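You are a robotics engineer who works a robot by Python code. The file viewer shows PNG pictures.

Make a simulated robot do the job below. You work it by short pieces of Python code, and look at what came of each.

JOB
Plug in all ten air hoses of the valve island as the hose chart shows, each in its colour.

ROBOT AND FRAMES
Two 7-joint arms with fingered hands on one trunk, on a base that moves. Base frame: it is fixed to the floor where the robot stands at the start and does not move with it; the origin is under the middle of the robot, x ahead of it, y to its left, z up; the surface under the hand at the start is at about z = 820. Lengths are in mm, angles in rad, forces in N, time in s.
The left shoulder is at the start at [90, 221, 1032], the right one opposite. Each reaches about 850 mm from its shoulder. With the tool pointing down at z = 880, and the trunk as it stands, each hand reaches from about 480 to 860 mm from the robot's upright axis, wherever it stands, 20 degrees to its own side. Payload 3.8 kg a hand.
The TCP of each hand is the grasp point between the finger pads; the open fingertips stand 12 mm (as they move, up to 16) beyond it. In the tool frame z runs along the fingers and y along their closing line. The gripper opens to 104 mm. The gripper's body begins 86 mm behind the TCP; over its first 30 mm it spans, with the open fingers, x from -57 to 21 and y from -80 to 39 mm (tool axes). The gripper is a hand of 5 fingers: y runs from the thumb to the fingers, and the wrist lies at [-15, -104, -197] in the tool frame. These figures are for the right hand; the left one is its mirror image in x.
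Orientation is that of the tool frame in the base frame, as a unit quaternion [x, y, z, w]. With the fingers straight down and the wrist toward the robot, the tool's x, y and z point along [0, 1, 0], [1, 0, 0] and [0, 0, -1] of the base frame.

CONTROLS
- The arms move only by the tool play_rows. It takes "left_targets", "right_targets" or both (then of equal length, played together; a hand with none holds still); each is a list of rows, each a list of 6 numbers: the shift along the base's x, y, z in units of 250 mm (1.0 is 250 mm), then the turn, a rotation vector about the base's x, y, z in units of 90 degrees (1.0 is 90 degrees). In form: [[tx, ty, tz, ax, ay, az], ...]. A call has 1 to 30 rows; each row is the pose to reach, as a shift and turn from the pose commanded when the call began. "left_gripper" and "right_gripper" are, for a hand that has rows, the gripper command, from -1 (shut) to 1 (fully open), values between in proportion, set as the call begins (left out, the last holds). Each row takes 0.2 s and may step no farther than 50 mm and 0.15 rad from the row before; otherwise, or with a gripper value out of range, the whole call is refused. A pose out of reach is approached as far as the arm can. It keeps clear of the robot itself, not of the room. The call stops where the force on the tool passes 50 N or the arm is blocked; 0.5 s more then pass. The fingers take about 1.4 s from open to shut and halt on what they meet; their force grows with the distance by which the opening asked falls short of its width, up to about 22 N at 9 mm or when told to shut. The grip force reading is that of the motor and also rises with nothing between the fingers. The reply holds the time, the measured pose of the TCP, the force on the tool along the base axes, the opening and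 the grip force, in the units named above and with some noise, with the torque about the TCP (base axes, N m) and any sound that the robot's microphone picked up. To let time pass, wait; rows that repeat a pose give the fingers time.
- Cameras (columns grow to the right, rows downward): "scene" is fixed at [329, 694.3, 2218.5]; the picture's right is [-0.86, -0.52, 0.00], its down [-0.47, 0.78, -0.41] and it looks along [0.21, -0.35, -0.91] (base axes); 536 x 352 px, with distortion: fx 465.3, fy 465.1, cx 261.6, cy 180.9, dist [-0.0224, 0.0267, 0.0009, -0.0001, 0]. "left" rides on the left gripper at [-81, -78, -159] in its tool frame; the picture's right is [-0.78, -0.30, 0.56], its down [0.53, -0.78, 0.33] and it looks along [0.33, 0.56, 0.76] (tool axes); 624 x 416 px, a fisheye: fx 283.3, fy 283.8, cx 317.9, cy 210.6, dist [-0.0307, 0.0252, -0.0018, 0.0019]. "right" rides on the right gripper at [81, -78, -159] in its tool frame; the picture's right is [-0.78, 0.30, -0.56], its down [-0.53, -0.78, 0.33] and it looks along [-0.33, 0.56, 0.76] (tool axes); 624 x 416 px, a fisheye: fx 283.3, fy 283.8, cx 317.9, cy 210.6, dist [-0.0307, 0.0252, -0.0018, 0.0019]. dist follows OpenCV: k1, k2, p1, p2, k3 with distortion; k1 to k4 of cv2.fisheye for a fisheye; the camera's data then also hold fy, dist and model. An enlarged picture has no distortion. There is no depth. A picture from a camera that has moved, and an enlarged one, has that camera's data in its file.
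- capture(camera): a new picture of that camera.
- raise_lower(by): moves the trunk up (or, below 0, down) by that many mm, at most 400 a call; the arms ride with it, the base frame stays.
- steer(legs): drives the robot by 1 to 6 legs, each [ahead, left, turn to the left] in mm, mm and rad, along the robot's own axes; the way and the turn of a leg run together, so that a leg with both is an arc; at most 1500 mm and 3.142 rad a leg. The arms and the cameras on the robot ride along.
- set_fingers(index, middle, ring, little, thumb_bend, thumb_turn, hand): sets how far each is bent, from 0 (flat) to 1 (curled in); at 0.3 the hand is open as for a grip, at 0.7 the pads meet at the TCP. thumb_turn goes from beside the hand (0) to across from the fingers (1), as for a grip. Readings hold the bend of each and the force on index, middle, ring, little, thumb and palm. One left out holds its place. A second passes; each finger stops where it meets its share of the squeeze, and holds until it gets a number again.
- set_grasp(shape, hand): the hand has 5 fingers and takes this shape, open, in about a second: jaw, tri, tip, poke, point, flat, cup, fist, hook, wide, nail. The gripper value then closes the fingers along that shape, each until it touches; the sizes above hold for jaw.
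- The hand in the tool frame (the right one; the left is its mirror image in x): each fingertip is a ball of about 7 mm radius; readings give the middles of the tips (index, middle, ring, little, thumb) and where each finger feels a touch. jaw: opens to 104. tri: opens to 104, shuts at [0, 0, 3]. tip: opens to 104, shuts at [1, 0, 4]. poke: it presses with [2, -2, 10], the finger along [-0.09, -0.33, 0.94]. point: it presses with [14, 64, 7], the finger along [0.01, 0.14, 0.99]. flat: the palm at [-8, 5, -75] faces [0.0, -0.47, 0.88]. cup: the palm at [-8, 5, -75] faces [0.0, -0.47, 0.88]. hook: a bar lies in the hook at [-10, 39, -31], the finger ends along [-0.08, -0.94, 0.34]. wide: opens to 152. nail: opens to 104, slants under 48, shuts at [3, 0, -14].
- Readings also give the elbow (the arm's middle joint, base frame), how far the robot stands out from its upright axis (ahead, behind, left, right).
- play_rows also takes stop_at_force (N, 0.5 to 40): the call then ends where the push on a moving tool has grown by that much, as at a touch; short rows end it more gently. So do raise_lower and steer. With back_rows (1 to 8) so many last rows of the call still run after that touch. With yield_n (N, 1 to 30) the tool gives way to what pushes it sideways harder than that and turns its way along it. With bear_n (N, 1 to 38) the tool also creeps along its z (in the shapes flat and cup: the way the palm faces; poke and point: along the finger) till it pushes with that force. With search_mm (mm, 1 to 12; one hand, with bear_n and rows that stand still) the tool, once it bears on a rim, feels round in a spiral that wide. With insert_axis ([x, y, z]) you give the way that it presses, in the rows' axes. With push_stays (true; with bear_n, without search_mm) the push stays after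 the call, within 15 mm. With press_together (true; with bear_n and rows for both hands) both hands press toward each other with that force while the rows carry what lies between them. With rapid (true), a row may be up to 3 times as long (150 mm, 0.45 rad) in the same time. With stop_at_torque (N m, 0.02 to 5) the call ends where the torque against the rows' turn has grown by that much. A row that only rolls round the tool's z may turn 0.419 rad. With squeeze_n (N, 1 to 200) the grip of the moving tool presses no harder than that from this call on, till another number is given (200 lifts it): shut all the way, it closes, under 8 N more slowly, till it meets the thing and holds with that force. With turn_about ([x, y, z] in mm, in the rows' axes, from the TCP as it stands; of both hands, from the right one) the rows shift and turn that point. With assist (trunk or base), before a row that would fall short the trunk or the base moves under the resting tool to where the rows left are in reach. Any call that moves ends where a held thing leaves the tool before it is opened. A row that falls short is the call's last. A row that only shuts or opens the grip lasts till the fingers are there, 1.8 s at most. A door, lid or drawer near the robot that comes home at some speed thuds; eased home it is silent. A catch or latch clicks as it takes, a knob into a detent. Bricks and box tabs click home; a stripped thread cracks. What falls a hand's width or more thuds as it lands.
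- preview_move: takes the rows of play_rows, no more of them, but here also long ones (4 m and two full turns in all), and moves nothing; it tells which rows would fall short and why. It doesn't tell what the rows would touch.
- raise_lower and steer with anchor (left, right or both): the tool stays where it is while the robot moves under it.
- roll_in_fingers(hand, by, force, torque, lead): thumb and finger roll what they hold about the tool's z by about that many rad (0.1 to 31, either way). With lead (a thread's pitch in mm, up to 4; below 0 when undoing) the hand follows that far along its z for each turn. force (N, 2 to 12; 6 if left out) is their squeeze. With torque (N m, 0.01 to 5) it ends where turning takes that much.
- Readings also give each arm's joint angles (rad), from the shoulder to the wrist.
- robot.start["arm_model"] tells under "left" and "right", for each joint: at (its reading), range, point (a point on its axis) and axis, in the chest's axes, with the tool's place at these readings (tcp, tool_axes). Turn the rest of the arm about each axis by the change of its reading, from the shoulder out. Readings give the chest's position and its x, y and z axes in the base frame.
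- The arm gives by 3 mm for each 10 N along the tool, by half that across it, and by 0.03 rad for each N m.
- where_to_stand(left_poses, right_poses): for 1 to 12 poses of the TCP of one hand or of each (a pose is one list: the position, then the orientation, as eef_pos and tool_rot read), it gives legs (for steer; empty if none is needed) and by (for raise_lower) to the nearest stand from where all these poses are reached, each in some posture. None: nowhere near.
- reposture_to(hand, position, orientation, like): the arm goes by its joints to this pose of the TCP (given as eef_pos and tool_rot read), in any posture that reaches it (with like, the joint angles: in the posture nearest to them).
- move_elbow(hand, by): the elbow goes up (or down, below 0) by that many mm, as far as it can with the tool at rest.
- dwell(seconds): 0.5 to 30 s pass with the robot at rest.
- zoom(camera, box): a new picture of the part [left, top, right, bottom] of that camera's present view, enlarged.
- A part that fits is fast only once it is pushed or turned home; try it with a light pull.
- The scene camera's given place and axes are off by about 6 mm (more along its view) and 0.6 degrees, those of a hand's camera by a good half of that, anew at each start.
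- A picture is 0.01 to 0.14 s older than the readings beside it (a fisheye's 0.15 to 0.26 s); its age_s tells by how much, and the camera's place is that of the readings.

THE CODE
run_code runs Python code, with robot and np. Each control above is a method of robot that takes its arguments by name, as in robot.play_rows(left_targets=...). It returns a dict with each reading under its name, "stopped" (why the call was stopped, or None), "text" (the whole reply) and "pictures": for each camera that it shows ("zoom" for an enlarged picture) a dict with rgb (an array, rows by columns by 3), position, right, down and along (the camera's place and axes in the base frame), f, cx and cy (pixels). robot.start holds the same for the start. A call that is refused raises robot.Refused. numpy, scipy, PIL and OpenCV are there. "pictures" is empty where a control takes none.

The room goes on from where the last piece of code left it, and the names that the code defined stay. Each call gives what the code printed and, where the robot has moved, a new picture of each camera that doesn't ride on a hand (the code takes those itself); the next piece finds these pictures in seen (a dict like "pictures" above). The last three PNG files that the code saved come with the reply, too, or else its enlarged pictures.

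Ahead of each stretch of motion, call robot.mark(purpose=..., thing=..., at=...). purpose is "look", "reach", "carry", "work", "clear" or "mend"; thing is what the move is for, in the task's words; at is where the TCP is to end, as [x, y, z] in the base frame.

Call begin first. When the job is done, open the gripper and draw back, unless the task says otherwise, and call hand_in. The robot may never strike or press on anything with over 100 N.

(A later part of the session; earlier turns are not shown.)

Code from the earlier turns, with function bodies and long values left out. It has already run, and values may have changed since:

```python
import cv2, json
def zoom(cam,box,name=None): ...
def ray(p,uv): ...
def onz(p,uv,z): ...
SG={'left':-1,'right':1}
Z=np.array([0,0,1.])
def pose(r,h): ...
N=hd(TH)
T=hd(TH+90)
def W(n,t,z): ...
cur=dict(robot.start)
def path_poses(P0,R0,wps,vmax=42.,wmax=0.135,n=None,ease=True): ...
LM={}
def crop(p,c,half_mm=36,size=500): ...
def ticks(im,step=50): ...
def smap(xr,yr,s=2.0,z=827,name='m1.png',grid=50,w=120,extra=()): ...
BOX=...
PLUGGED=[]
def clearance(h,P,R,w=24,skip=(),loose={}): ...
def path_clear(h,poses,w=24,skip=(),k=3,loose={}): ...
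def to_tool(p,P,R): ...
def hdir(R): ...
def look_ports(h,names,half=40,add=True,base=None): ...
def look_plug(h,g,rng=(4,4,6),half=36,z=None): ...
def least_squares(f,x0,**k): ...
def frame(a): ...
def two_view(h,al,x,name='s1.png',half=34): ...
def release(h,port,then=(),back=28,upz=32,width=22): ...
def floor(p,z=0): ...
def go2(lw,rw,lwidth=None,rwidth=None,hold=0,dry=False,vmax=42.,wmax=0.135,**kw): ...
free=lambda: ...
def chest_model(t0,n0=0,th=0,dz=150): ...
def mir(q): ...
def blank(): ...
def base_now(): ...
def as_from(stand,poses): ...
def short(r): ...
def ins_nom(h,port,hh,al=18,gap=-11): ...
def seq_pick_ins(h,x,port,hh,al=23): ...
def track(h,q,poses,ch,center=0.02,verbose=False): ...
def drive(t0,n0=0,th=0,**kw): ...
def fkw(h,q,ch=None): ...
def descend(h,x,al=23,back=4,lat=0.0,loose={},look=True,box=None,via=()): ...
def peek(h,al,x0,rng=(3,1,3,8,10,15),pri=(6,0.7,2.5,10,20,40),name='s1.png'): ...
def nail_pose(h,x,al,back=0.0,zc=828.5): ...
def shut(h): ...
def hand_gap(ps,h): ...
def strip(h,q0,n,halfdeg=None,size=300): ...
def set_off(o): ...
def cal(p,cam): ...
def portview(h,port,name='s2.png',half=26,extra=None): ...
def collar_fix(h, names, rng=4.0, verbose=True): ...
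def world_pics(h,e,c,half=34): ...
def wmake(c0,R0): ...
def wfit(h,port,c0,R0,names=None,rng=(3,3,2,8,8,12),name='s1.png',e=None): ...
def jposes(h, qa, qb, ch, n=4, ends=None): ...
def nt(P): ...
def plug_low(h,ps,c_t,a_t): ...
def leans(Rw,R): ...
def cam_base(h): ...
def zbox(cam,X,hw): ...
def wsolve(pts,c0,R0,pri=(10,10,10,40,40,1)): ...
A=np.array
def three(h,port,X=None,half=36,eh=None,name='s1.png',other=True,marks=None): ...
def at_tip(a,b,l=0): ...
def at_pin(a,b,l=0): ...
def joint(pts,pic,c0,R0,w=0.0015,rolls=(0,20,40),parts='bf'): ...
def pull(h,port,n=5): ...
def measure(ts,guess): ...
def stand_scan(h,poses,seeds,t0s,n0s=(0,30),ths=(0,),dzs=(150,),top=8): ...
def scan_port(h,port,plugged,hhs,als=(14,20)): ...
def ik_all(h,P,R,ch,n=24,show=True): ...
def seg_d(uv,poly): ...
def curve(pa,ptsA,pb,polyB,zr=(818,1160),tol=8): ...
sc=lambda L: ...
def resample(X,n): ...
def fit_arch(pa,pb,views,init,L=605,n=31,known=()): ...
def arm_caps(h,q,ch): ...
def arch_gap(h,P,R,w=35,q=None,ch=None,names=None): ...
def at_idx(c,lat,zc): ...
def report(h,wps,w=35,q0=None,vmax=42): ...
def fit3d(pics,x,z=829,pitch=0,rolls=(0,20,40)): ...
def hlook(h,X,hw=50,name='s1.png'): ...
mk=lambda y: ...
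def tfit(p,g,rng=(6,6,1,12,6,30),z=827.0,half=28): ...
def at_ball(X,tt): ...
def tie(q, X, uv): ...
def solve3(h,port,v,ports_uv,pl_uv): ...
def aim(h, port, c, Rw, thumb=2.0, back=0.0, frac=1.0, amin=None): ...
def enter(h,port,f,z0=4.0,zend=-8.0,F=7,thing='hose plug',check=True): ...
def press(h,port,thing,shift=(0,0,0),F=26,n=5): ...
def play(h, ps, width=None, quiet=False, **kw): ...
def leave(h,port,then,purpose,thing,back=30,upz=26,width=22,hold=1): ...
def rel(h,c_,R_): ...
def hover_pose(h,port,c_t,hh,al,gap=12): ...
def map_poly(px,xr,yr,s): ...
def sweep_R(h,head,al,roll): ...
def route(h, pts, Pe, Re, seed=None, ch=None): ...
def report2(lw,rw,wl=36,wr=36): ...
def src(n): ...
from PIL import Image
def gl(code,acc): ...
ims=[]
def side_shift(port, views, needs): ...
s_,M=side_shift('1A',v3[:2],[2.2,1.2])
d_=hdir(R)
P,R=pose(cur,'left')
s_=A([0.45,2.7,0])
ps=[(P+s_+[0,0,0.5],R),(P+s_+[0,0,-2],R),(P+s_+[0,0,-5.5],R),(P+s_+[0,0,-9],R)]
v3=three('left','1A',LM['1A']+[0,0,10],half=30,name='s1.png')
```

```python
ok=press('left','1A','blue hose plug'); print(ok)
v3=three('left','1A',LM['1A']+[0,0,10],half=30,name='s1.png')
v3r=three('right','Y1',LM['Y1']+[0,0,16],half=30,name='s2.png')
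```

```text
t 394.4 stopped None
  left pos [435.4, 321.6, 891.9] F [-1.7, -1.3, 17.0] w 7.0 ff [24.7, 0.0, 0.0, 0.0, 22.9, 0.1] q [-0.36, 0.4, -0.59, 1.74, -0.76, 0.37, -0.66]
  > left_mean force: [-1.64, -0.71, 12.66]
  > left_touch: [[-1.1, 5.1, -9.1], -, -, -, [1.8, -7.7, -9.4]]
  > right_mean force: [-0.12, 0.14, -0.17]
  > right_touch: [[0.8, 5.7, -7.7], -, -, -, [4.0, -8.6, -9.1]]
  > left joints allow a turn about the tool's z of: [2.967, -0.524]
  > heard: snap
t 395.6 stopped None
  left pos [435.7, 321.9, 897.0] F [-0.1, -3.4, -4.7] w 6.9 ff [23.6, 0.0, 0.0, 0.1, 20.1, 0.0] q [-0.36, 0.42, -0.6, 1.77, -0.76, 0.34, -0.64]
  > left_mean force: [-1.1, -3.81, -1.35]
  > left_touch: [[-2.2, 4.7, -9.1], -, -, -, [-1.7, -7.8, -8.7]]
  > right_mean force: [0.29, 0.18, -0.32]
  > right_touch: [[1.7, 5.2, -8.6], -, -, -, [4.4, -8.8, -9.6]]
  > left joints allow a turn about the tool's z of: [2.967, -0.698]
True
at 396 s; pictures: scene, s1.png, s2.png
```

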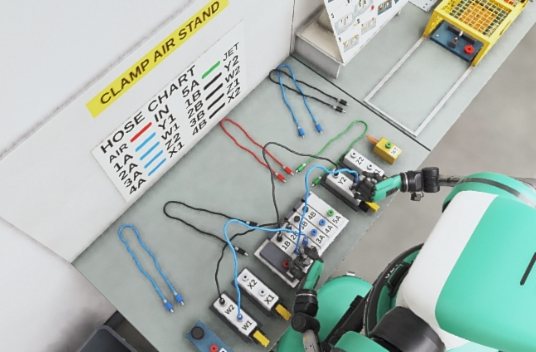

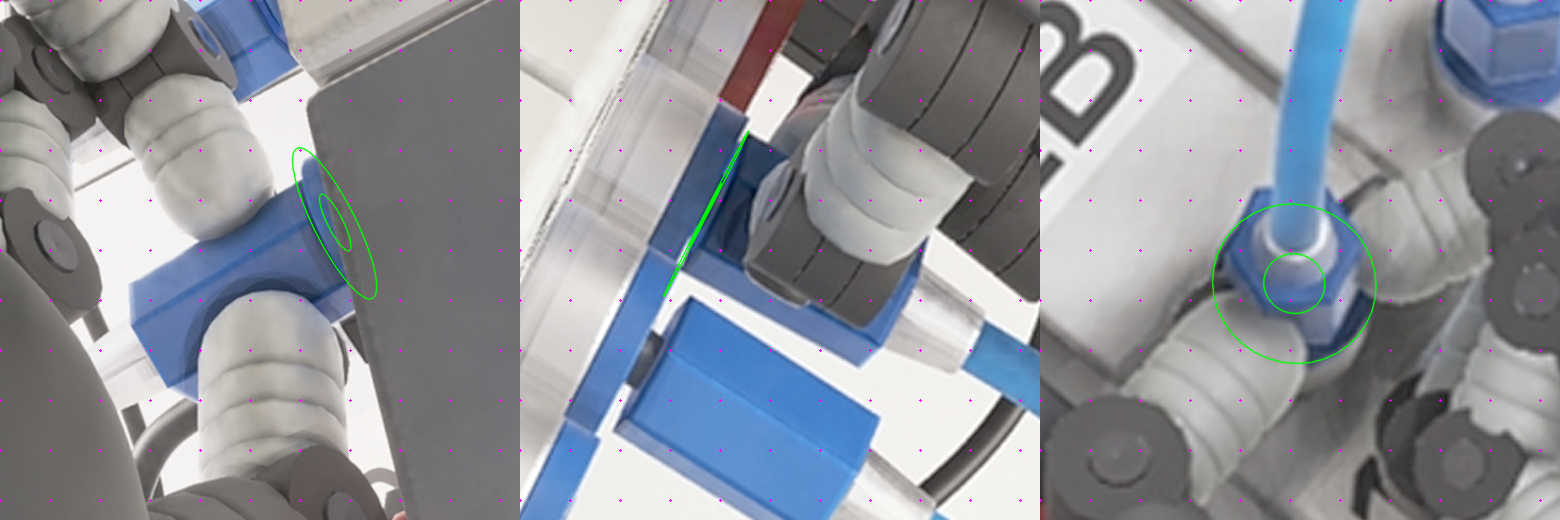

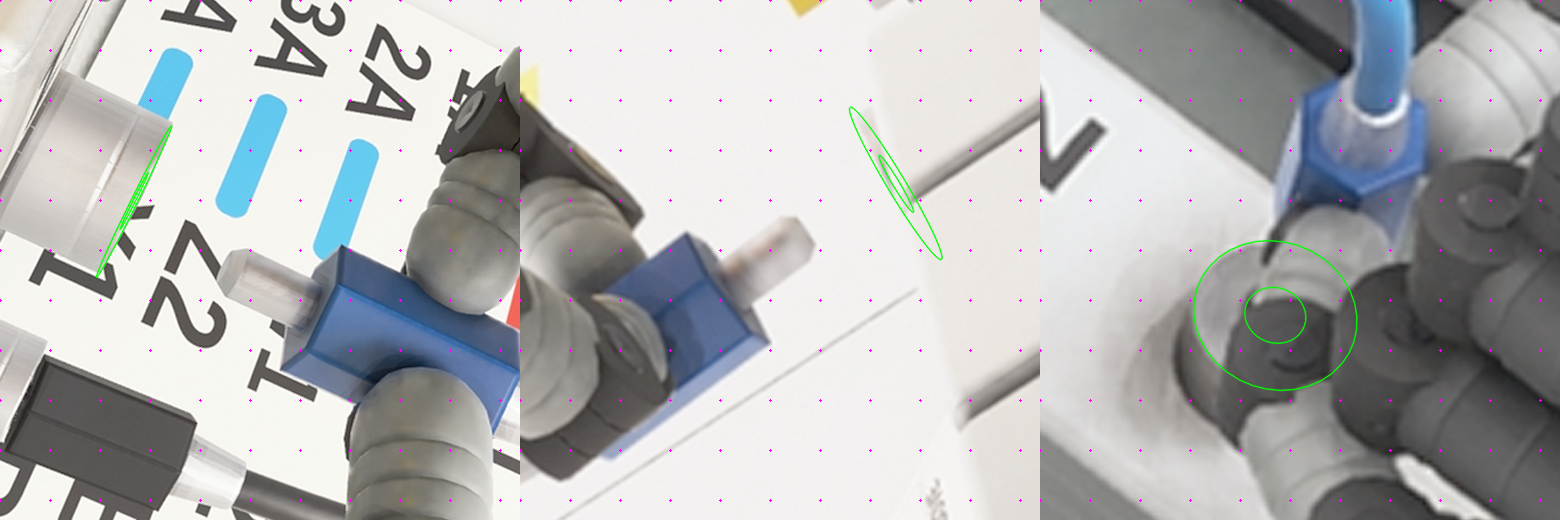

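```python
r=leave('left','1A',[],None,None,back=34,upz=34)
v3r=three('right','Y1',LM['Y1']+[0,0,20],half=34,name='s2.png')
```

```text
t 397.3 stopped None
  left pos [405.9, 339.2, 928.5] F [0.0, 0.1, 0.2] w 22.2 ff [0.1, 0.0, 0.1, 0.1, 0.1, 0.0] q [-0.49, 0.52, -0.58, 1.96, -0.76, 0.28, -0.64]
  > right_touch: [[0.0, 4.9, -9.2], -, -, -, [2.2, -8.6, -9.8]]
  > left joints allow a turn about the tool's z of: [2.967, -0.524]
at 397 s; pictures: scene, s2.png
```

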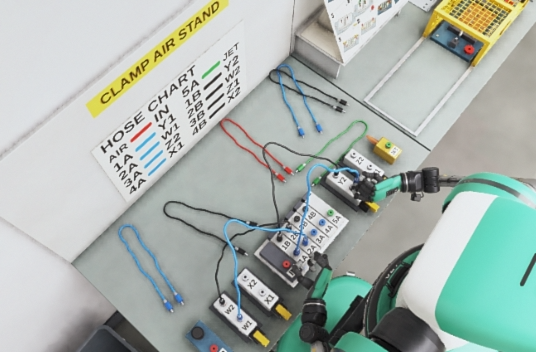

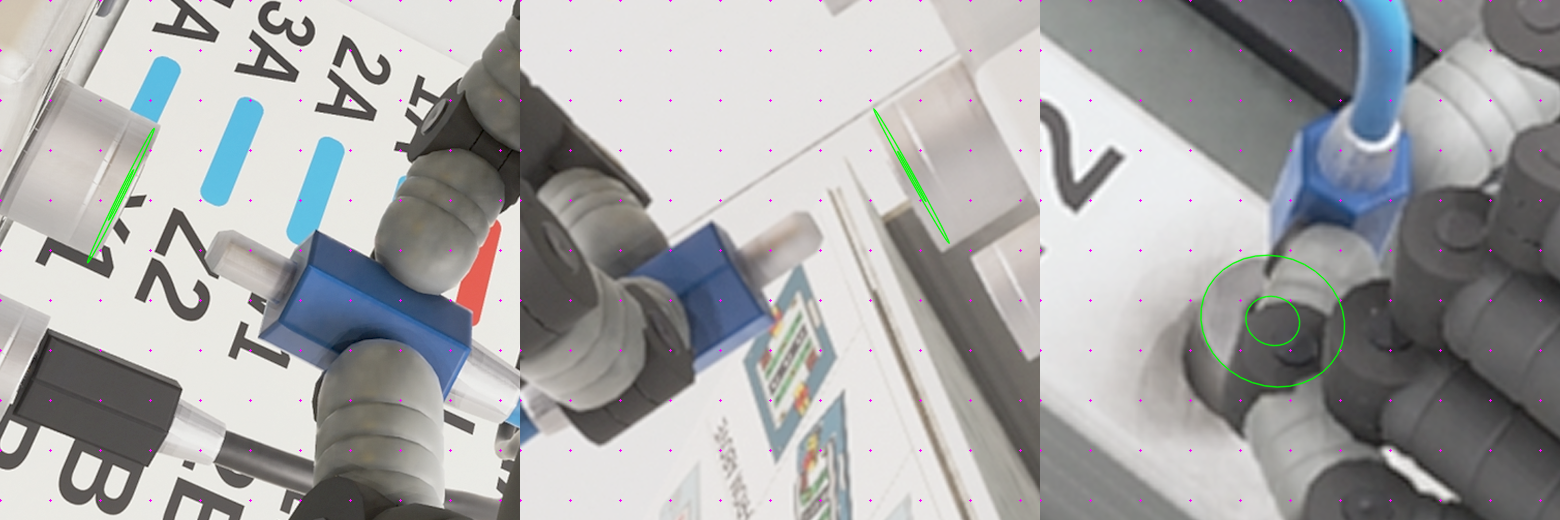

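```python
cw2,Rw2=solve3('right','Y1',v3r,[(129,195),(388,181),None],[[(211,249),(289,283),(452,362),None],[(297,222),(222,266),None,None],[None,None,None,(333,142)]][:2]+[[None]*4])
def near(h,port,f,z0=3.0,thing='hose plug'):
    ps=path_poses(*pose(cur,h),[f(z0)],vmax=6,wmax=0.06,ease=False)
    cl=path_clear(h,ps+[f(-11)],w=22,skip=(port,)); print('clear',cl)
    robot.mark(purpose='work',thing=thing+' into '+port,at=[float(v) for v in f(-11)[0]])
    return play(h,ps+[ps[-1]],stop_at_force=6)
def two(h,port,half=16,dz=5,name='s1.png',scene=False):
    o='left' if h=='right' else 'right'; X=LM[port]+[0,0,dz]
    L=[zbox(h,X,30),zbox('scene',X,20) if scene else zbox(o,X,26)]; v=[crop(q,X,half,700) for q in L]
    Image.fromarray(np.hstack([ticks((255*(q['rgb']/255.)**0.65).astype(np.uint8)) for q in v])).save(name); return v
f2=aim('right','Y1',cw2,Rw2,thumb=1.5)
r=near('right','Y1',f2,thing='blue hose plug')
vv=two('right','Y1')
```

```text
res [ 0.9 -0.   0.4  0.7  0.3 -0.1  0.4 -0.3  1.3 -0.3]
cam shifts [array([ 0.2, -0.3, -1. ]), array([-0.3, -0.1, -0.7]), array([0., 0., 0.])]
lean fwd,left [-1.1, -0.7] tip-port d,left,z [-1.2 -2.3 12.6]
clear [(19.3, 'Y', 'thumb', 2), (22.3, 'Z', 'thumb', 2), (28.0, 'Yarm', 'palm', 2)]
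t 398.1 stopped None
  right pos [390.6, 53.1, 913.2] F [-0.3, -0.2, -0.2] w 7.1 ff [10.6, 0.1, 0.0, 0.0, 10.0, 0.0] q [-0.75, 0.93, -0.07, 1.79, -0.1, 0.64, -0.77]
  > right_touch: [[0.0, 5.1, -9.8], -, -, -, [2.1, -9.4, -9.7]]
  > right joints allow a turn about the tool's z of: [4.189, -3.665]
at 398 s; pictures: scene, s1.png
```

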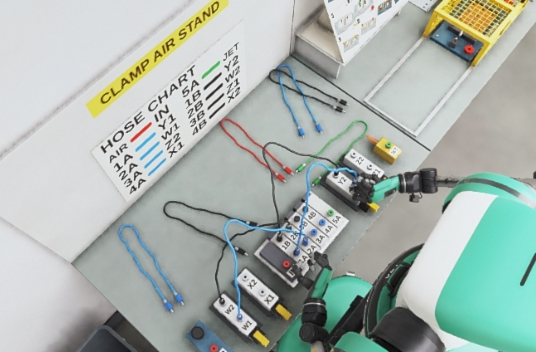

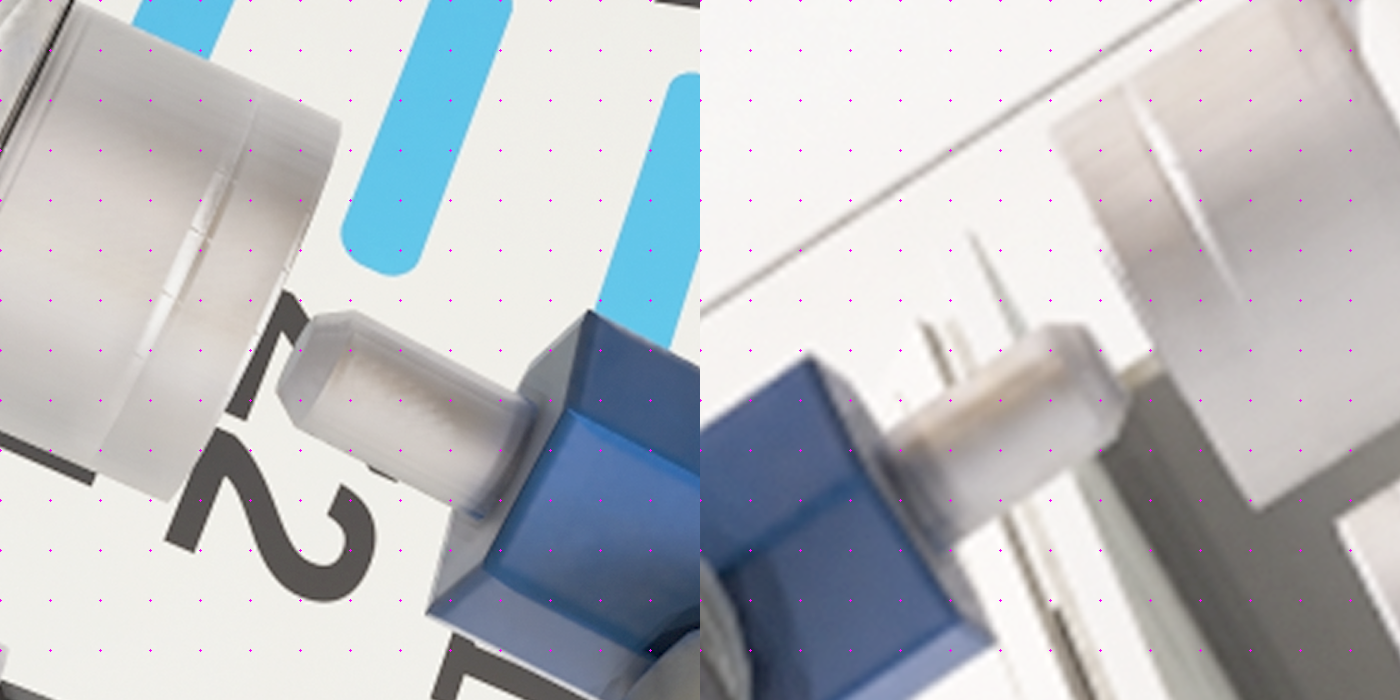

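```python
def tipoff(port,vv,ports_uv,tips_uv):
    obs=[(tie(q,LM[port],u)[0],A(t_,float)) for q,u,t_ in zip(vv,ports_uv,tips_uv)]
    M=np.zeros((3,3)); b=np.zeros(3)
    for q,t_ in obs:
        dv=ray(q,t_); dv=dv/np.linalg.norm(dv); Q=np.eye(3)-np.outer(dv,dv); M+=Q; b+=Q@q['position']
    e=np.linalg.solve(M,b)-LM[port]; print('tip - mouth',e.round(2)); return e
def lower(h,port,e,thing,depth=8,F=7):
    P,R=pose(cur,h); s_=A([-e[0],-e[1],0]); z0=max(e[2]-1.5,0); zt=e[2]+depth
    zs=[min(z0,1.5)]+list(np.linspace(min(z0,1.5),zt,4)[1:])
    ps=[(P+s_-[0,0,z],R) for z in zs]
    robot.mark(purpose='work',thing=thing+' into '+port,at=[float(v) for v in P+s_-[0,0,e[2]+11]])
    r=play(h,ps,stop_at_force=F); print('tip depth',round(e[2]+cur[h+'_eef_pos'][2]-P[2],1)); return r
e=tipoff('Y1',vv,[(254,312),(454,320)],[(298,357),(408,362)])
r=lower('right','Y1',e,'blue hose plug')
vv=two('right','Y1',half=22)
```

```text
tip - mouth [ 0.67 -0.86  2.74]
t 399.7 stopped None
  right pos [390.3, 55.2, 903.4] F [-0.1, 0.6, 5.0] w 7.3 ff [17.0, 0.1, 0.1, 0.0, 17.0, 0.0] q [-0.72, 0.91, -0.1, 1.76, -0.12, 0.65, -0.78]
  > right_touch: [[1.1, 5.7, -9.4], -, -, -, [1.9, -9.4, -9.1]]
  > right joints allow a turn about the tool's z of: [4.189, -3.665]
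tip depth -7.1
at 400 s; pictures: scene, s1.png
```

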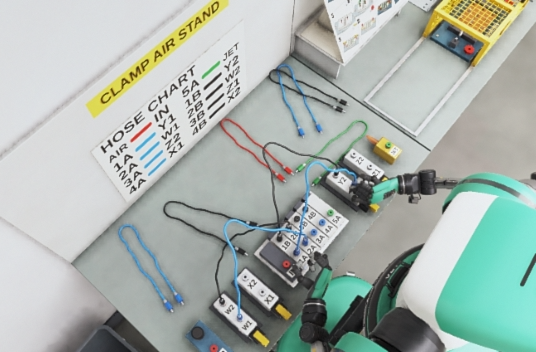

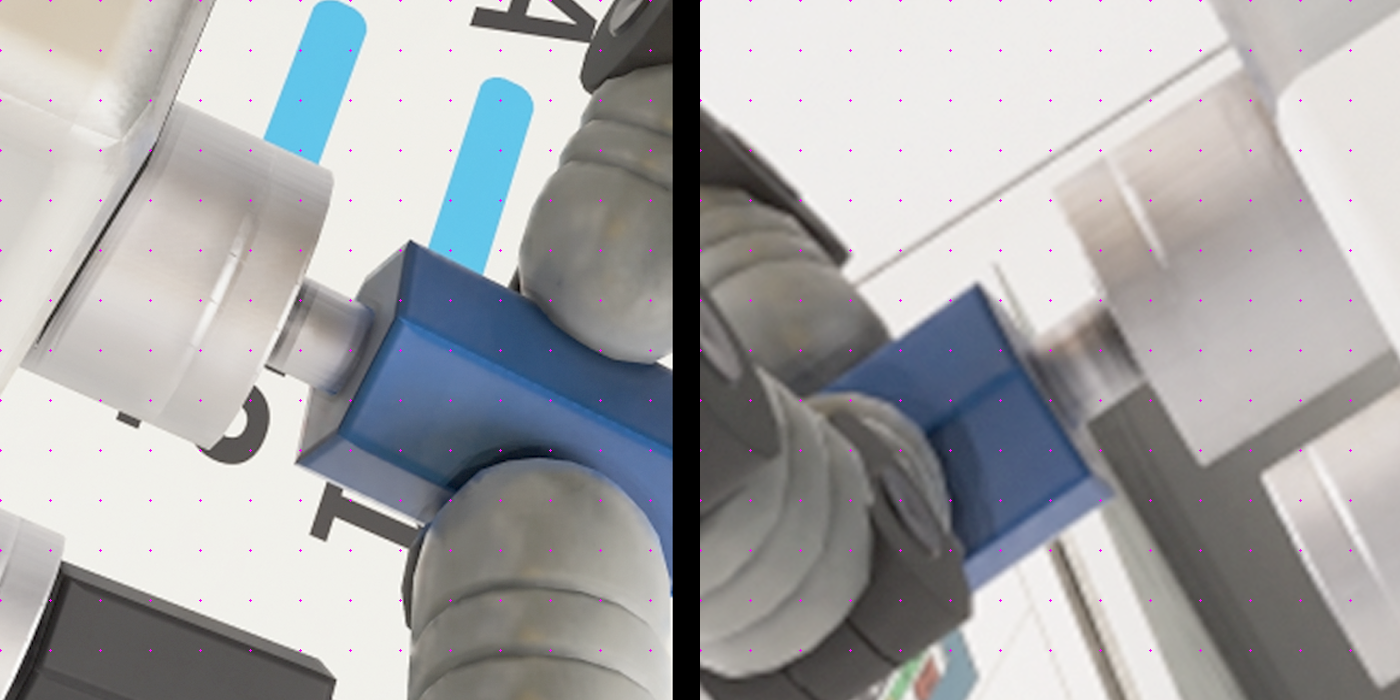

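```python
ok=press('right','Y1','blue hose plug'); print(ok)
vv=two('right','Y1',half=22)
smap((380,900),(-300,760),s=1.25,name='s2.png')
```

```text
t 401.5 stopped None
  right pos [390.2, 54.8, 893.8] F [-2.9, -0.8, 18.8] w 7.4 ff [24.3, 0.0, 0.0, 0.0, 25.4, 0.0] q [-0.68, 0.89, -0.14, 1.71, -0.13, 0.68, -0.78]
  > left_mean force: [0.12, -0.08, 0.14]
  > right_mean force: [-1.07, -0.36, 12.57]
  > right_touch: [[-0.1, 5.7, -9.2], -, -, -, [-0.3, -9.0, -10.1]]
  > right joints allow a turn about the tool's z of: [4.189, -3.84]
  > heard: snap
t 403.0 stopped None
  right pos [390.0, 53.7, 899.6] F [0.9, -1.2, -7.2] w 6.5 ff [20.7, 0.0, 0.0, 0.0, 21.5, 0.0] q [-0.71, 0.9, -0.11, 1.74, -0.12, 0.66, -0.78]
  > left_mean force: [-0.14, 0.0, -0.23]
  > right_mean force: [-0.31, 0.43, -1.03]
  > right_touch: [[1.3, 5.0, -9.2], -, -, -, [2.4, -9.1, -9.0]]
  > right joints allow a turn about the tool's z of: [4.189, -3.665]
True
at 403 s; pictures: scene, s1.png, s2.png
```

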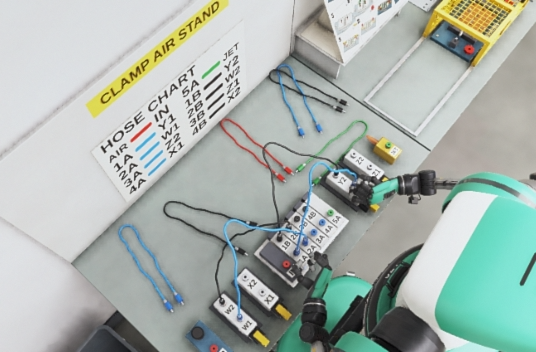

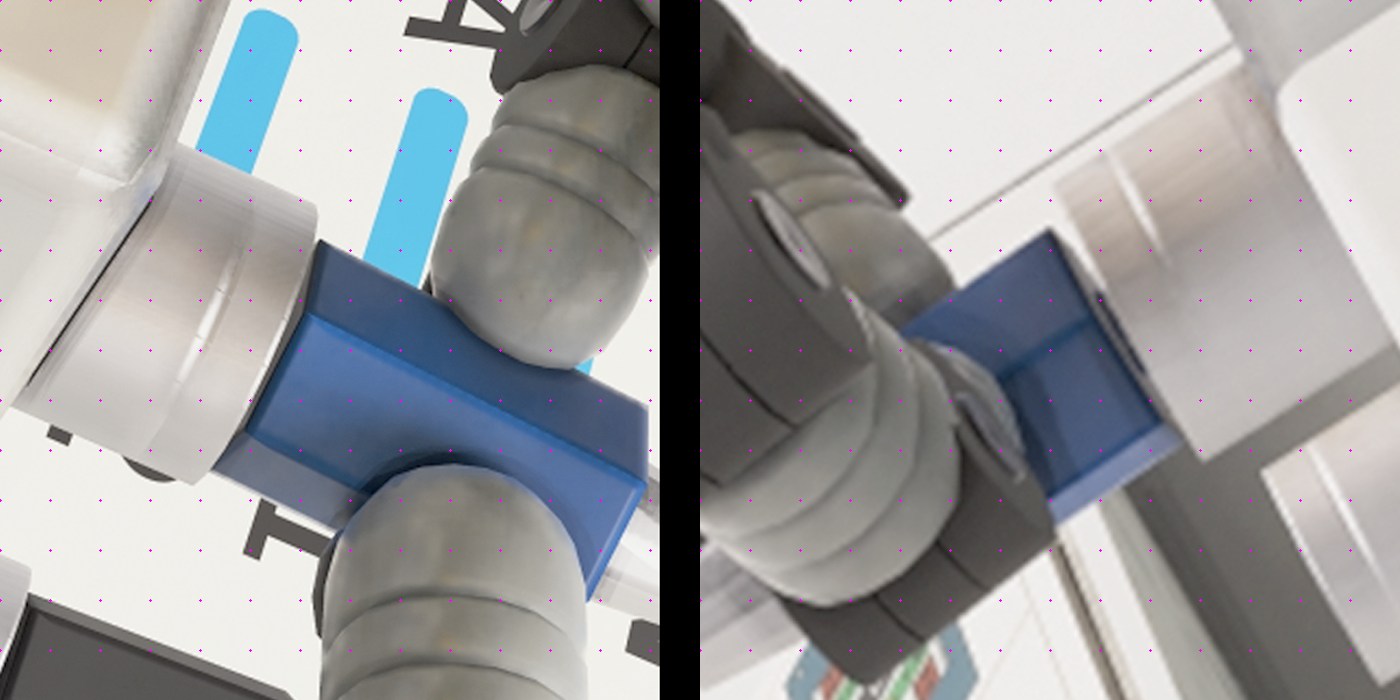

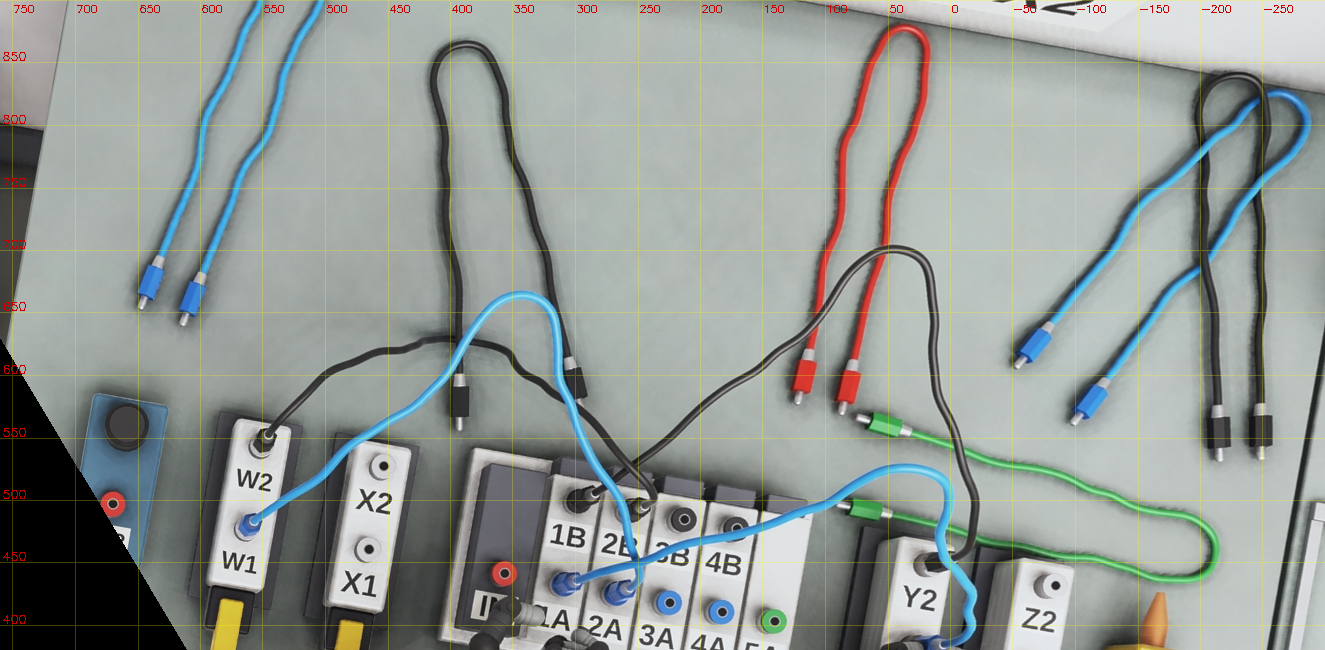

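```python
base_pl=['1B','Y2','2B','W2','W1','2A','1A','Y1']
def scanp(port,h,extra,als=(14,),hhs=range(-90,101,10)):
    global PLUGGED
    old=list(PLUGGED); PLUGGED[:]=base_pl+extra; out=[]
    for al in als:
        row=[]
        for hh in hhs:
            c_=A([SG[h]*3.2,-0.8,-8.0]); Pi,Ri=hover_pose(h,port,c_,hh,al,gap=-11)
            c=min(clearance(h,Pi,Ri,22,skip=(port,))[0],clearance(h,Pi,Ri,8,skip=(port,))[0]); row.append('%d:%d%s'%(hh,c[0],'' if c[0]>=3 else '('+c[1]+'/'+c[2]+')') if c[0]>-1 else '')
        print(port,h,al,extra,' '.join(x for x in row if x))
    PLUGGED[:]=old
scanp('IN','right',[]); scanp('IN','left',[]); scanp('AIR','left',[])
scanp('3B','left',[],als=(14,21)); scanp('3B','right',[],als=(21,)); scanp('3B','left',['3A'],als=(14,21))
scanp('Z1','right',[]); scanp('Z1','right',['Z2']); scanp('Z2','right',['Z1'],als=(14,21)); scanp('Z2','right',[],als=(14,21))
scanp('3A','left',['3B']); scanp('3A','left',[]); scanp('3A','left',['3B','4B'])
scanp('4B','right',['3B'],als=(21,)); scanp('4B','right',['3B','3A'],als=(14,21))
scanp('4A','right',['3B','3A','4B']); scanp('4A','right',['3B','3A','4B','5A'])
scanp('5A','left',['3B','3A','4B','4A','Z1','Z2']); scanp('JET','right',['Z1','Z2'])
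scanp('X2','left',['IN'],als=(21,)); scanp('X1','left',['IN','X2'])
```

```text
IN right 14 [] -80:12 -70:14 -60:17 -50:17 -40:17 -30:16 -20:10 -10:4 0:0(P1A/thumb)
IN left 14 [] -30:12 -20:12 -10:8 0:3
AIR left 14 [] -90:0(knob/thumb) -80:4 -70:8 -60:12 -50:18 -40:24 -30:30 -20:24 -10:28 0:38 10:34 20:32 30:31 40:26 50:22 60:16 70:9 80:4
3B left 14 [] 30:0(P2A/thumb) 40:3 50:3 60:5 70:3
3B left 21 [] 30:0(P2A/thumb) 40:9 50:9 60:10 70:9
3B right 21 [] 0:0(P2A/idx) 10:3 20:5 80:12 90:17 100:18
3B left 14 ['3A'] 70:1(P3A/thumb)
3B left 21 ['3A'] 70:0(P3A/thumb)
Z1 right 14 [] -70:0(PY1/palm) -60:8 -50:16 -40:17 -30:17 -20:17 -10:17 0:17 10:17 20:17 30:12 40:12 50:8 60:8 70:10 80:12 90:12 100:12
Z1 right 14 ['Z2'] -70:0(PY1/palm) -60:8 -50:16 -40:17 -30:17 -20:17 -10:17 0:17 10:17 20:17 30:12 40:12 50:8 60:8 70:10 80:12 90:12 100:8
Z2 right 14 ['Z1'] -20:0(PZ1/thumb) 70:1(PZ1/idx) 80:10 90:12 100:12
Z2 right 21 ['Z1'] -20:2(PZ1/thumb) 70:1(PZ1/idx) 80:9 90:17 100:18
Z2 right 14 [] -40:3 -30:2(Zarm/cam) -20:3 -10:13 0:9 10:8 20:6 30:9 40:10 50:9 60:9 70:11 80:12 90:12 100:12
Z2 right 21 [] -40:9 -30:7 -20:7 -10:18 0:17 10:16 20:10 30:11 40:15 50:13 60:13 70:14 80:18 90:18 100:18
3A left 14 ['3B'] 10:1(P2A/thumb) 20:7 30:8 40:8 50:8 60:10 70:8 80:7
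3A left 14 [] 10:1(P2A/thumb) 20:7 30:8 40:8 50:8 60:10 70:8 80:7
3A left 14 ['3B', '4B'] 10:1(P2A/thumb) 20:7 30:8 40:8 50:8 60:10 70:8 80:7
4B right 21 ['3B'] 0:0(P3B/idx) 10:3 80:13 90:17 100:18
4B right 14 ['3B', '3A'] 10:1(P3A/idx) 80:7 90:12 100:12
4B right 21 ['3B', '3A'] 0:0(P3A/idx) 10:3 80:13 90:17 100:18
4A right 14 ['3B', '3A', '4B'] 0:0(P3A/idx) 10:3 20:6 100:8
4A right 14 ['3B', '3A', '4B', '5A'] 100:0(P5A/curl)
5A left 14 ['3B', '3A', '4B', '4A', 'Z1', 'Z2'] 10:1(P4A/thumb) 20:7 30:13 40:17 50:17 60:17 70:13 80:10
JET right 14 ['Z1', 'Z2'] -80:2(PZ1/palm) -70:7 -60:15 -50:23 -40:26 -30:31 -20:32 -10:34 0:38 10:32 20:18 30:12 40:12 50:12 60:12 70:12 80:12 90:12 100:12
X2 left 21 ['IN'] 10:18 20:3 30:4 40:9 50:9 60:10 70:0(hIN/flange)
X1 left 14 ['IN', 'X2'] -30:7 -20:16 -10:17 0:17 10:17 20:17 30:17 40:17 50:17 60:17 70:10 80:4 90:0(PIN/palm)
at 403 s; pictures: none, as the robot has not moved
```

```python
smap((480,900),(-420,20),s=2.6,name='s1.png')
pL=cal(robot.capture(camera='left')['pictures']['left'],'left'); pR=cal(robot.capture(camera='right')['pictures']['right'],'right')
im=Image.new('RGB',(1248,416)); im.paste(Image.fromarray(pL['rgb']),(0,0)); im.paste(Image.fromarray(pR['rgb']),(624,0)); im=im.resize((1872,624),Image.LANCZOS); im.save('s2.png')
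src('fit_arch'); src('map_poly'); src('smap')
```

```text
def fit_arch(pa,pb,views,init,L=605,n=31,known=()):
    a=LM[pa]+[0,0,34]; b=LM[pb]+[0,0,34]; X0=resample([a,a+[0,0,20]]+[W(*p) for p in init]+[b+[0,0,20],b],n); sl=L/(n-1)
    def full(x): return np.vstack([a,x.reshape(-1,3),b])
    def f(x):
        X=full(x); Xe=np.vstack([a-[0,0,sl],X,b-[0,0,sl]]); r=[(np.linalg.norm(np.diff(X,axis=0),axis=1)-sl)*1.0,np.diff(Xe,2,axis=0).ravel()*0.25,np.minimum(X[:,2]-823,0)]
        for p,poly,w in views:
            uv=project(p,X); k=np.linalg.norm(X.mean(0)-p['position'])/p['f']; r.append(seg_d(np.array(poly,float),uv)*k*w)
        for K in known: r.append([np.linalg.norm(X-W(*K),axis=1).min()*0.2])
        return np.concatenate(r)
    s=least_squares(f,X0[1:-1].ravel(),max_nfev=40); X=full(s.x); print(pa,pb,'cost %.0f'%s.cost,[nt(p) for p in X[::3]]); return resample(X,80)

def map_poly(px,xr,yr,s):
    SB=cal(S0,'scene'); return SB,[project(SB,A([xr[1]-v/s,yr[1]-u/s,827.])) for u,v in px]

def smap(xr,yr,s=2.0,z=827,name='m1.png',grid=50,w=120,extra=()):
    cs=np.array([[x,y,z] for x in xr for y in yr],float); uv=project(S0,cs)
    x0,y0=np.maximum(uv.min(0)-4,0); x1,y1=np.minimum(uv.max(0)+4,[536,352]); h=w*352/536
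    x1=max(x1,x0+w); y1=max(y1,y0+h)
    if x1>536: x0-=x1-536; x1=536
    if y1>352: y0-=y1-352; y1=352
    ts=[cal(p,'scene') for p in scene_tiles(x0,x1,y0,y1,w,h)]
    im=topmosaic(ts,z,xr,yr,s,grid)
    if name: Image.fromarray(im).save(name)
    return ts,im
at 403 s; pictures: s1.png, s2.png
```

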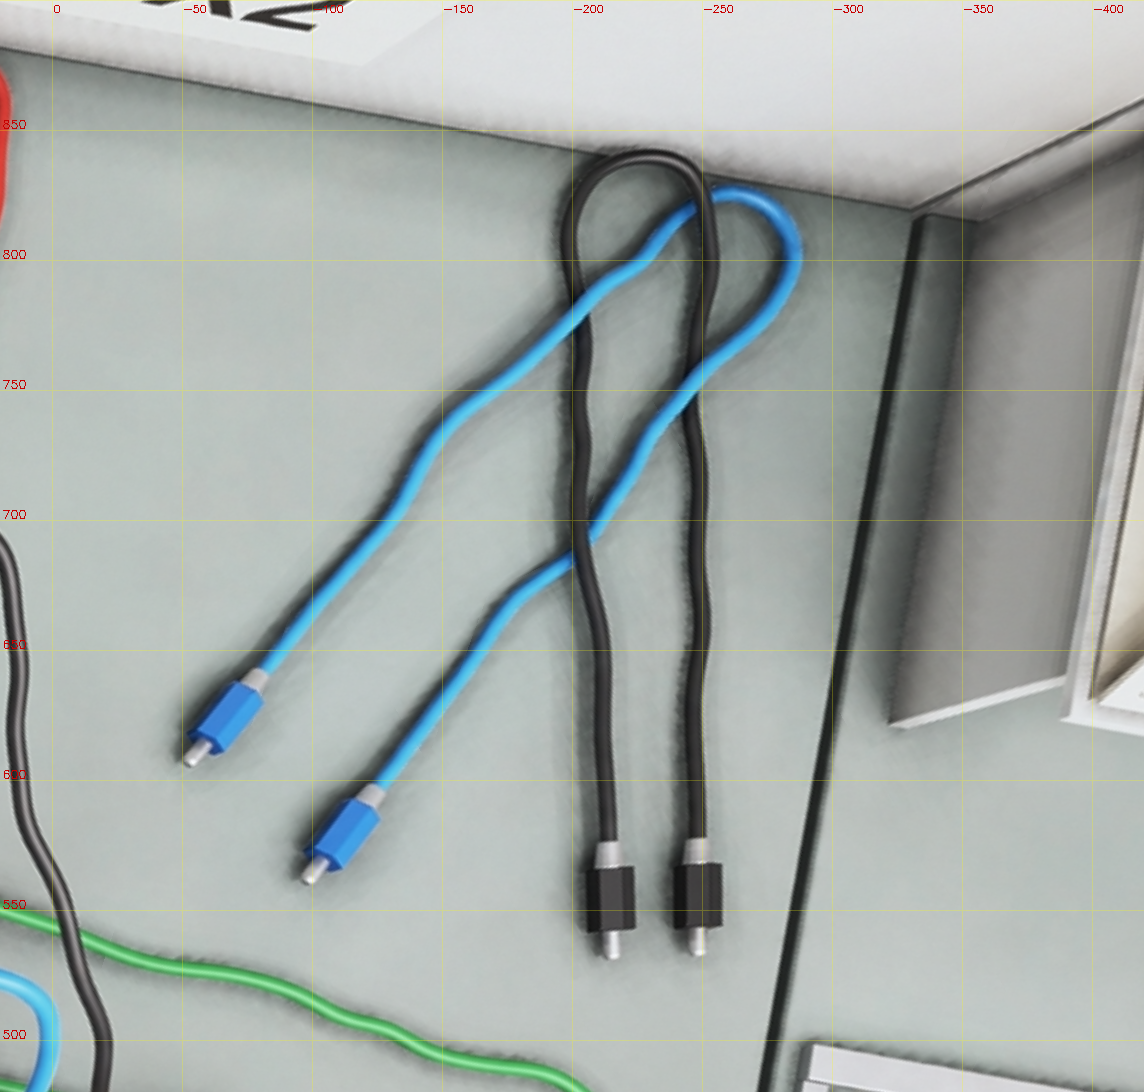

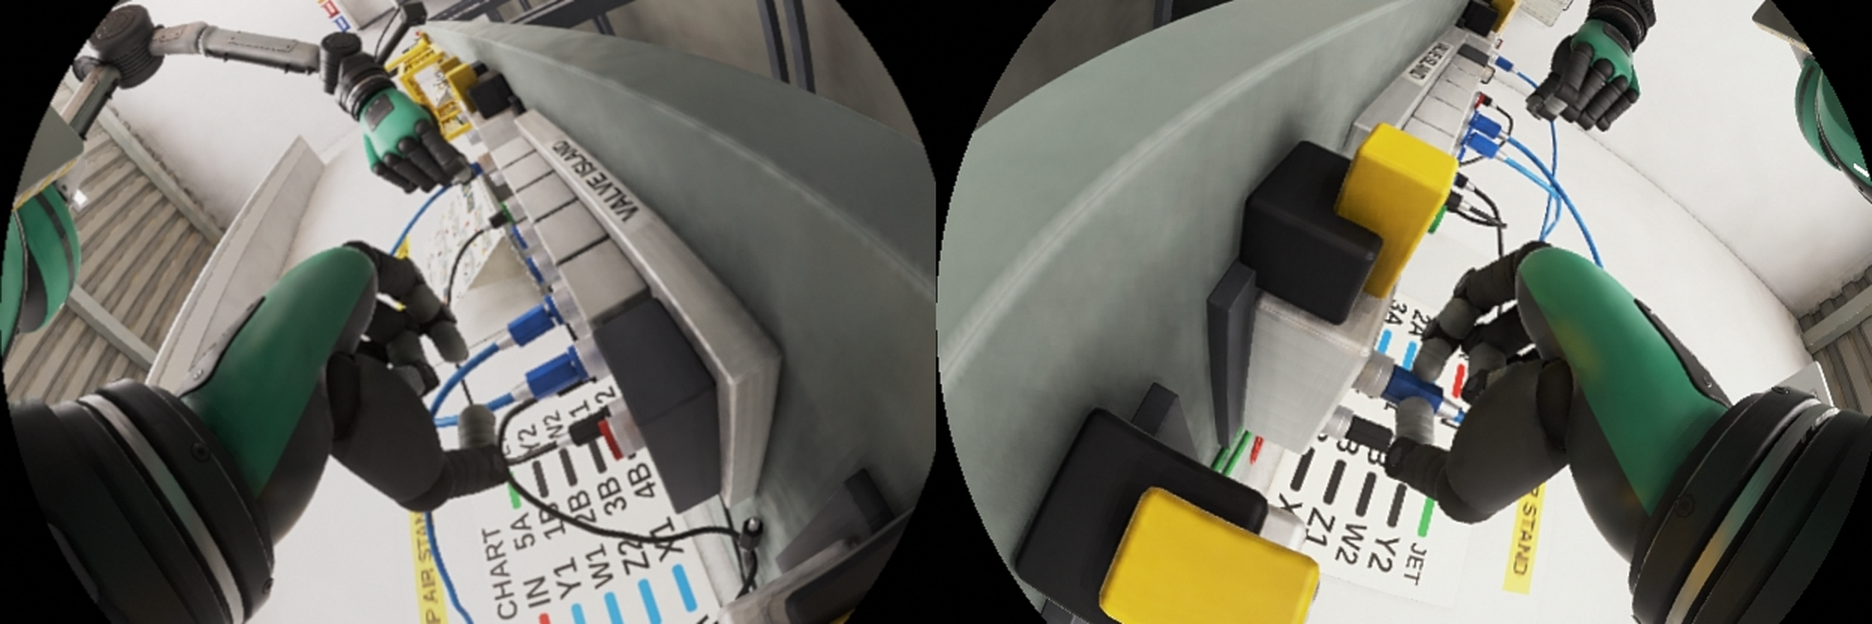

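```python
print(BOX)
z1=zoom('scene',[250,0,430,118]); z2=zbox('scene',A([770,-225,827.]),30)
a=cv2.resize(z1['rgb'],(1072,704),interpolation=cv2.INTER_CUBIC); Image.fromarray(ticks(a)).save('s1.png')
Image.fromarray(cv2.resize(z2['rgb'],(1072,704),interpolation=cv2.INTER_CUBIC)).save('s2.png')
z3=zbox('left',W(720,-260,950),60); Image.fromarray(ticks(z3['rgb'].copy())).save('s3.png')
```

```text
{'isl': (322, 452, 208, 462, 820, 873), 'islbase': (310, 468, 196, 478, 820, 830), 'sol': (452, 468, 212, 410, 820, 866), 'table': (251, 900, -700, 855, 700, 820), 'JET': (322, 400, -108, -56, 820, 873), 'nozzle': (400, 440, -90, -72, 840, 865), 'AIR': (322, 458, 718, 775, 820, 873), 'knob': (415, 450, 728, 764, 873, 895), 'W': (317, 450, 619, 663, 820, 873), 'Wblk': (283, 317, 622, 660, 820, 855), 'Warm': (262, 308, 631, 651, 850, 868), 'X': (317, 450, 524, 568, 820, 873), 'Xblk': (283, 317, 527, 565, 820, 855), 'Xarm': (262, 308, 536, 556, 850, 868), 'Y': (317, 450, 94, 138, 820, 873), 'Yblk': (283, 317, 97, 135, 820, 855), 'Yarm': (262, 308, 106, 126, 850, 868), 'Z': (317, 450, -1, 43, 820, 873), 'Zblk': (283, 317, 2, 40, 820, 855), 'Zarm': (262, 308, 11, 31, 850, 868)}
at 403 s; pictures: s1.png, s2.png, s3.png
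```

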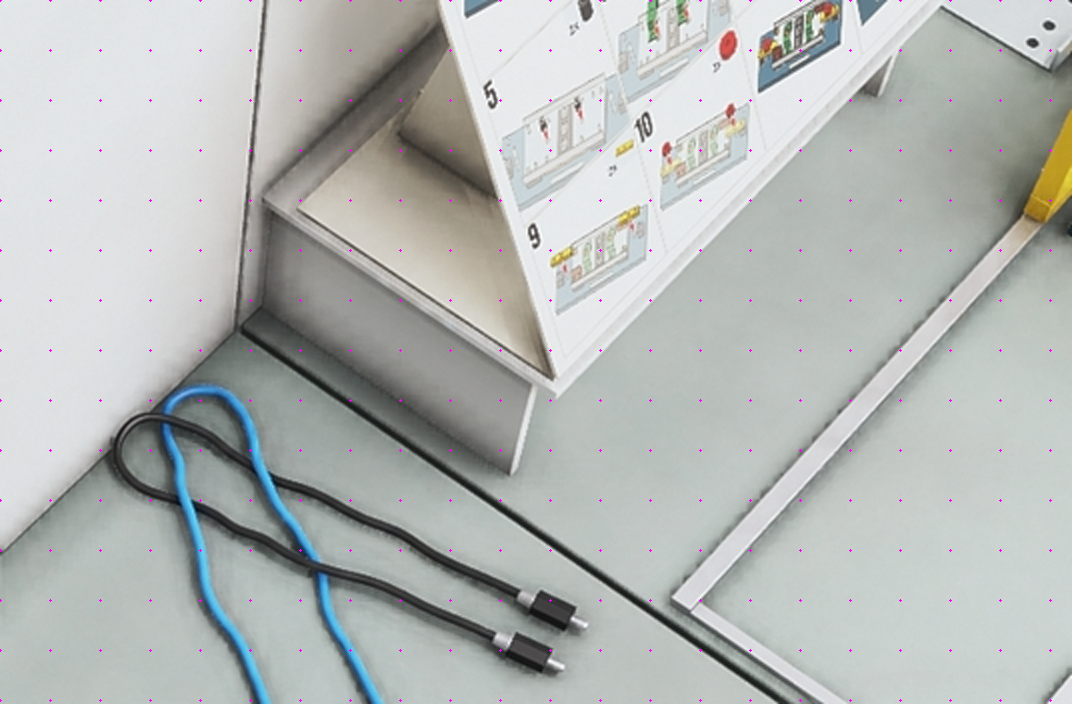

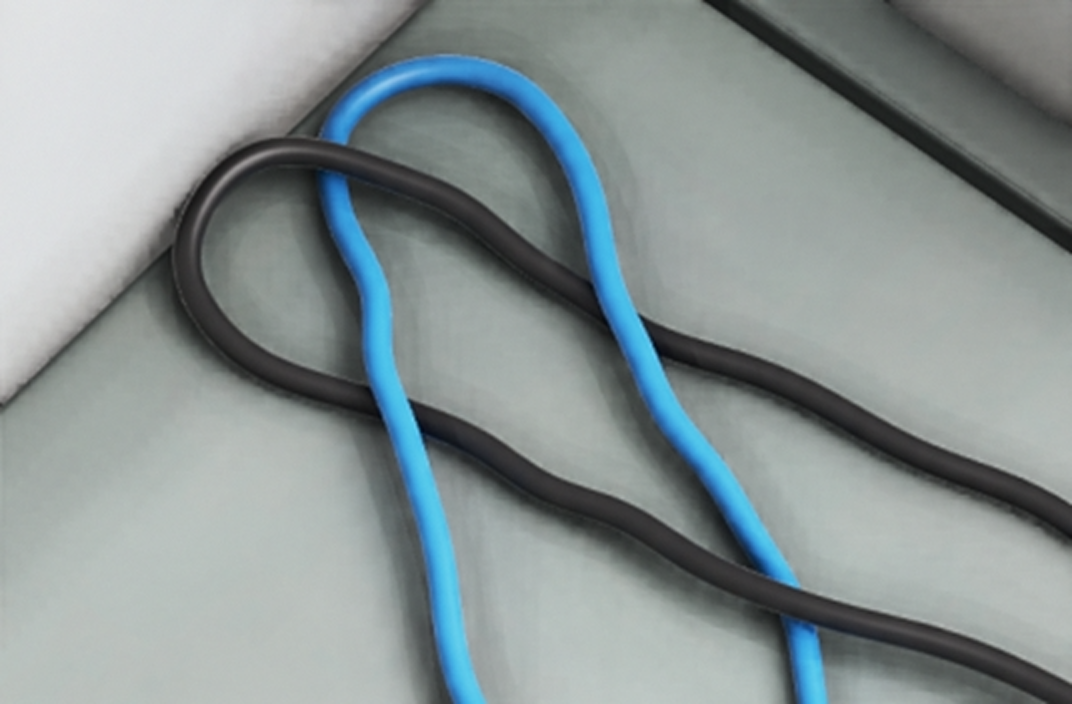

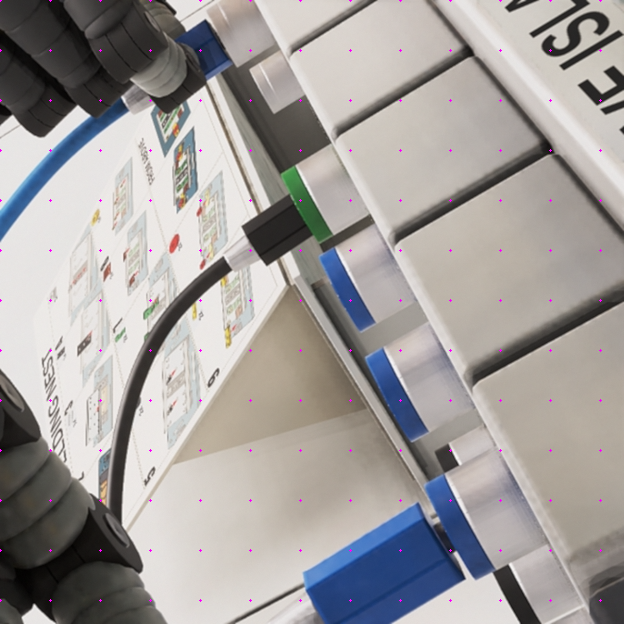

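```python
z1c=cal(z1,'scene'); ks=z1['rgb'].shape[1]/1072
def tri2(obs):
    M=np.zeros((3,3)); b=np.zeros(3)
    for q,t_ in obs:
        dv=ray(q,A(t_,float)); dv=dv/np.linalg.norm(dv); Q=np.eye(3)-np.outer(dv,dv); M+=Q; b+=Q@q['position']
    return np.linalg.solve(M,b)
c0=tri2([(z1c,(552*ks,377*ks)),(z3,(290,285))]); print('board corner',nt(c0))
def plane_n(q,a,b):
    n_=np.cross(ray(q,A(a,float)),ray(q,A(b,float))); return n_/np.linalg.norm(n_)
dv=np.cross(plane_n(z1c,(552*ks,377*ks),(440*ks,0)),plane_n(z3,(290,285),(130,525))); dv/=np.linalg.norm(dv); dv*=np.sign(dv[2]); print('edge dir n,t,z',round(dv@N,3),round(dv@T,3),round(dv[2],3))
print('foot',nt(onz(z1c,A([512*ks,473*ks]),820)),'shelf front corner',nt(onz(z1c,A([555*ks,385*ks]),c0[2])),'frame',nt(onz(z1c,A([672*ks,600*ks]),826)),'seam',nt(onz(z1c,A([500*ks,505*ks]),820)))
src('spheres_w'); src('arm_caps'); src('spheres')
```

```text
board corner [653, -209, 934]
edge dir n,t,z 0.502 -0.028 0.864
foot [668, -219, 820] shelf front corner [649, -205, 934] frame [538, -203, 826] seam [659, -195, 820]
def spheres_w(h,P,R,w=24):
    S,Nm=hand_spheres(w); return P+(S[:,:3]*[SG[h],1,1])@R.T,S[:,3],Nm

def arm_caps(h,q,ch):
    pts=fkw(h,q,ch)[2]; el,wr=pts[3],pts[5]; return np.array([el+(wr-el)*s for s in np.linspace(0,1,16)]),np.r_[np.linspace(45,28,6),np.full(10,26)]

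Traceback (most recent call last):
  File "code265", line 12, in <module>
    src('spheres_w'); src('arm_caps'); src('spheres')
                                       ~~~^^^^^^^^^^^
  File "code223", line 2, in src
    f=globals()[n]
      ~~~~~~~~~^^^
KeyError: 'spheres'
at 403 s; pictures: none, as the robot has not moved
```

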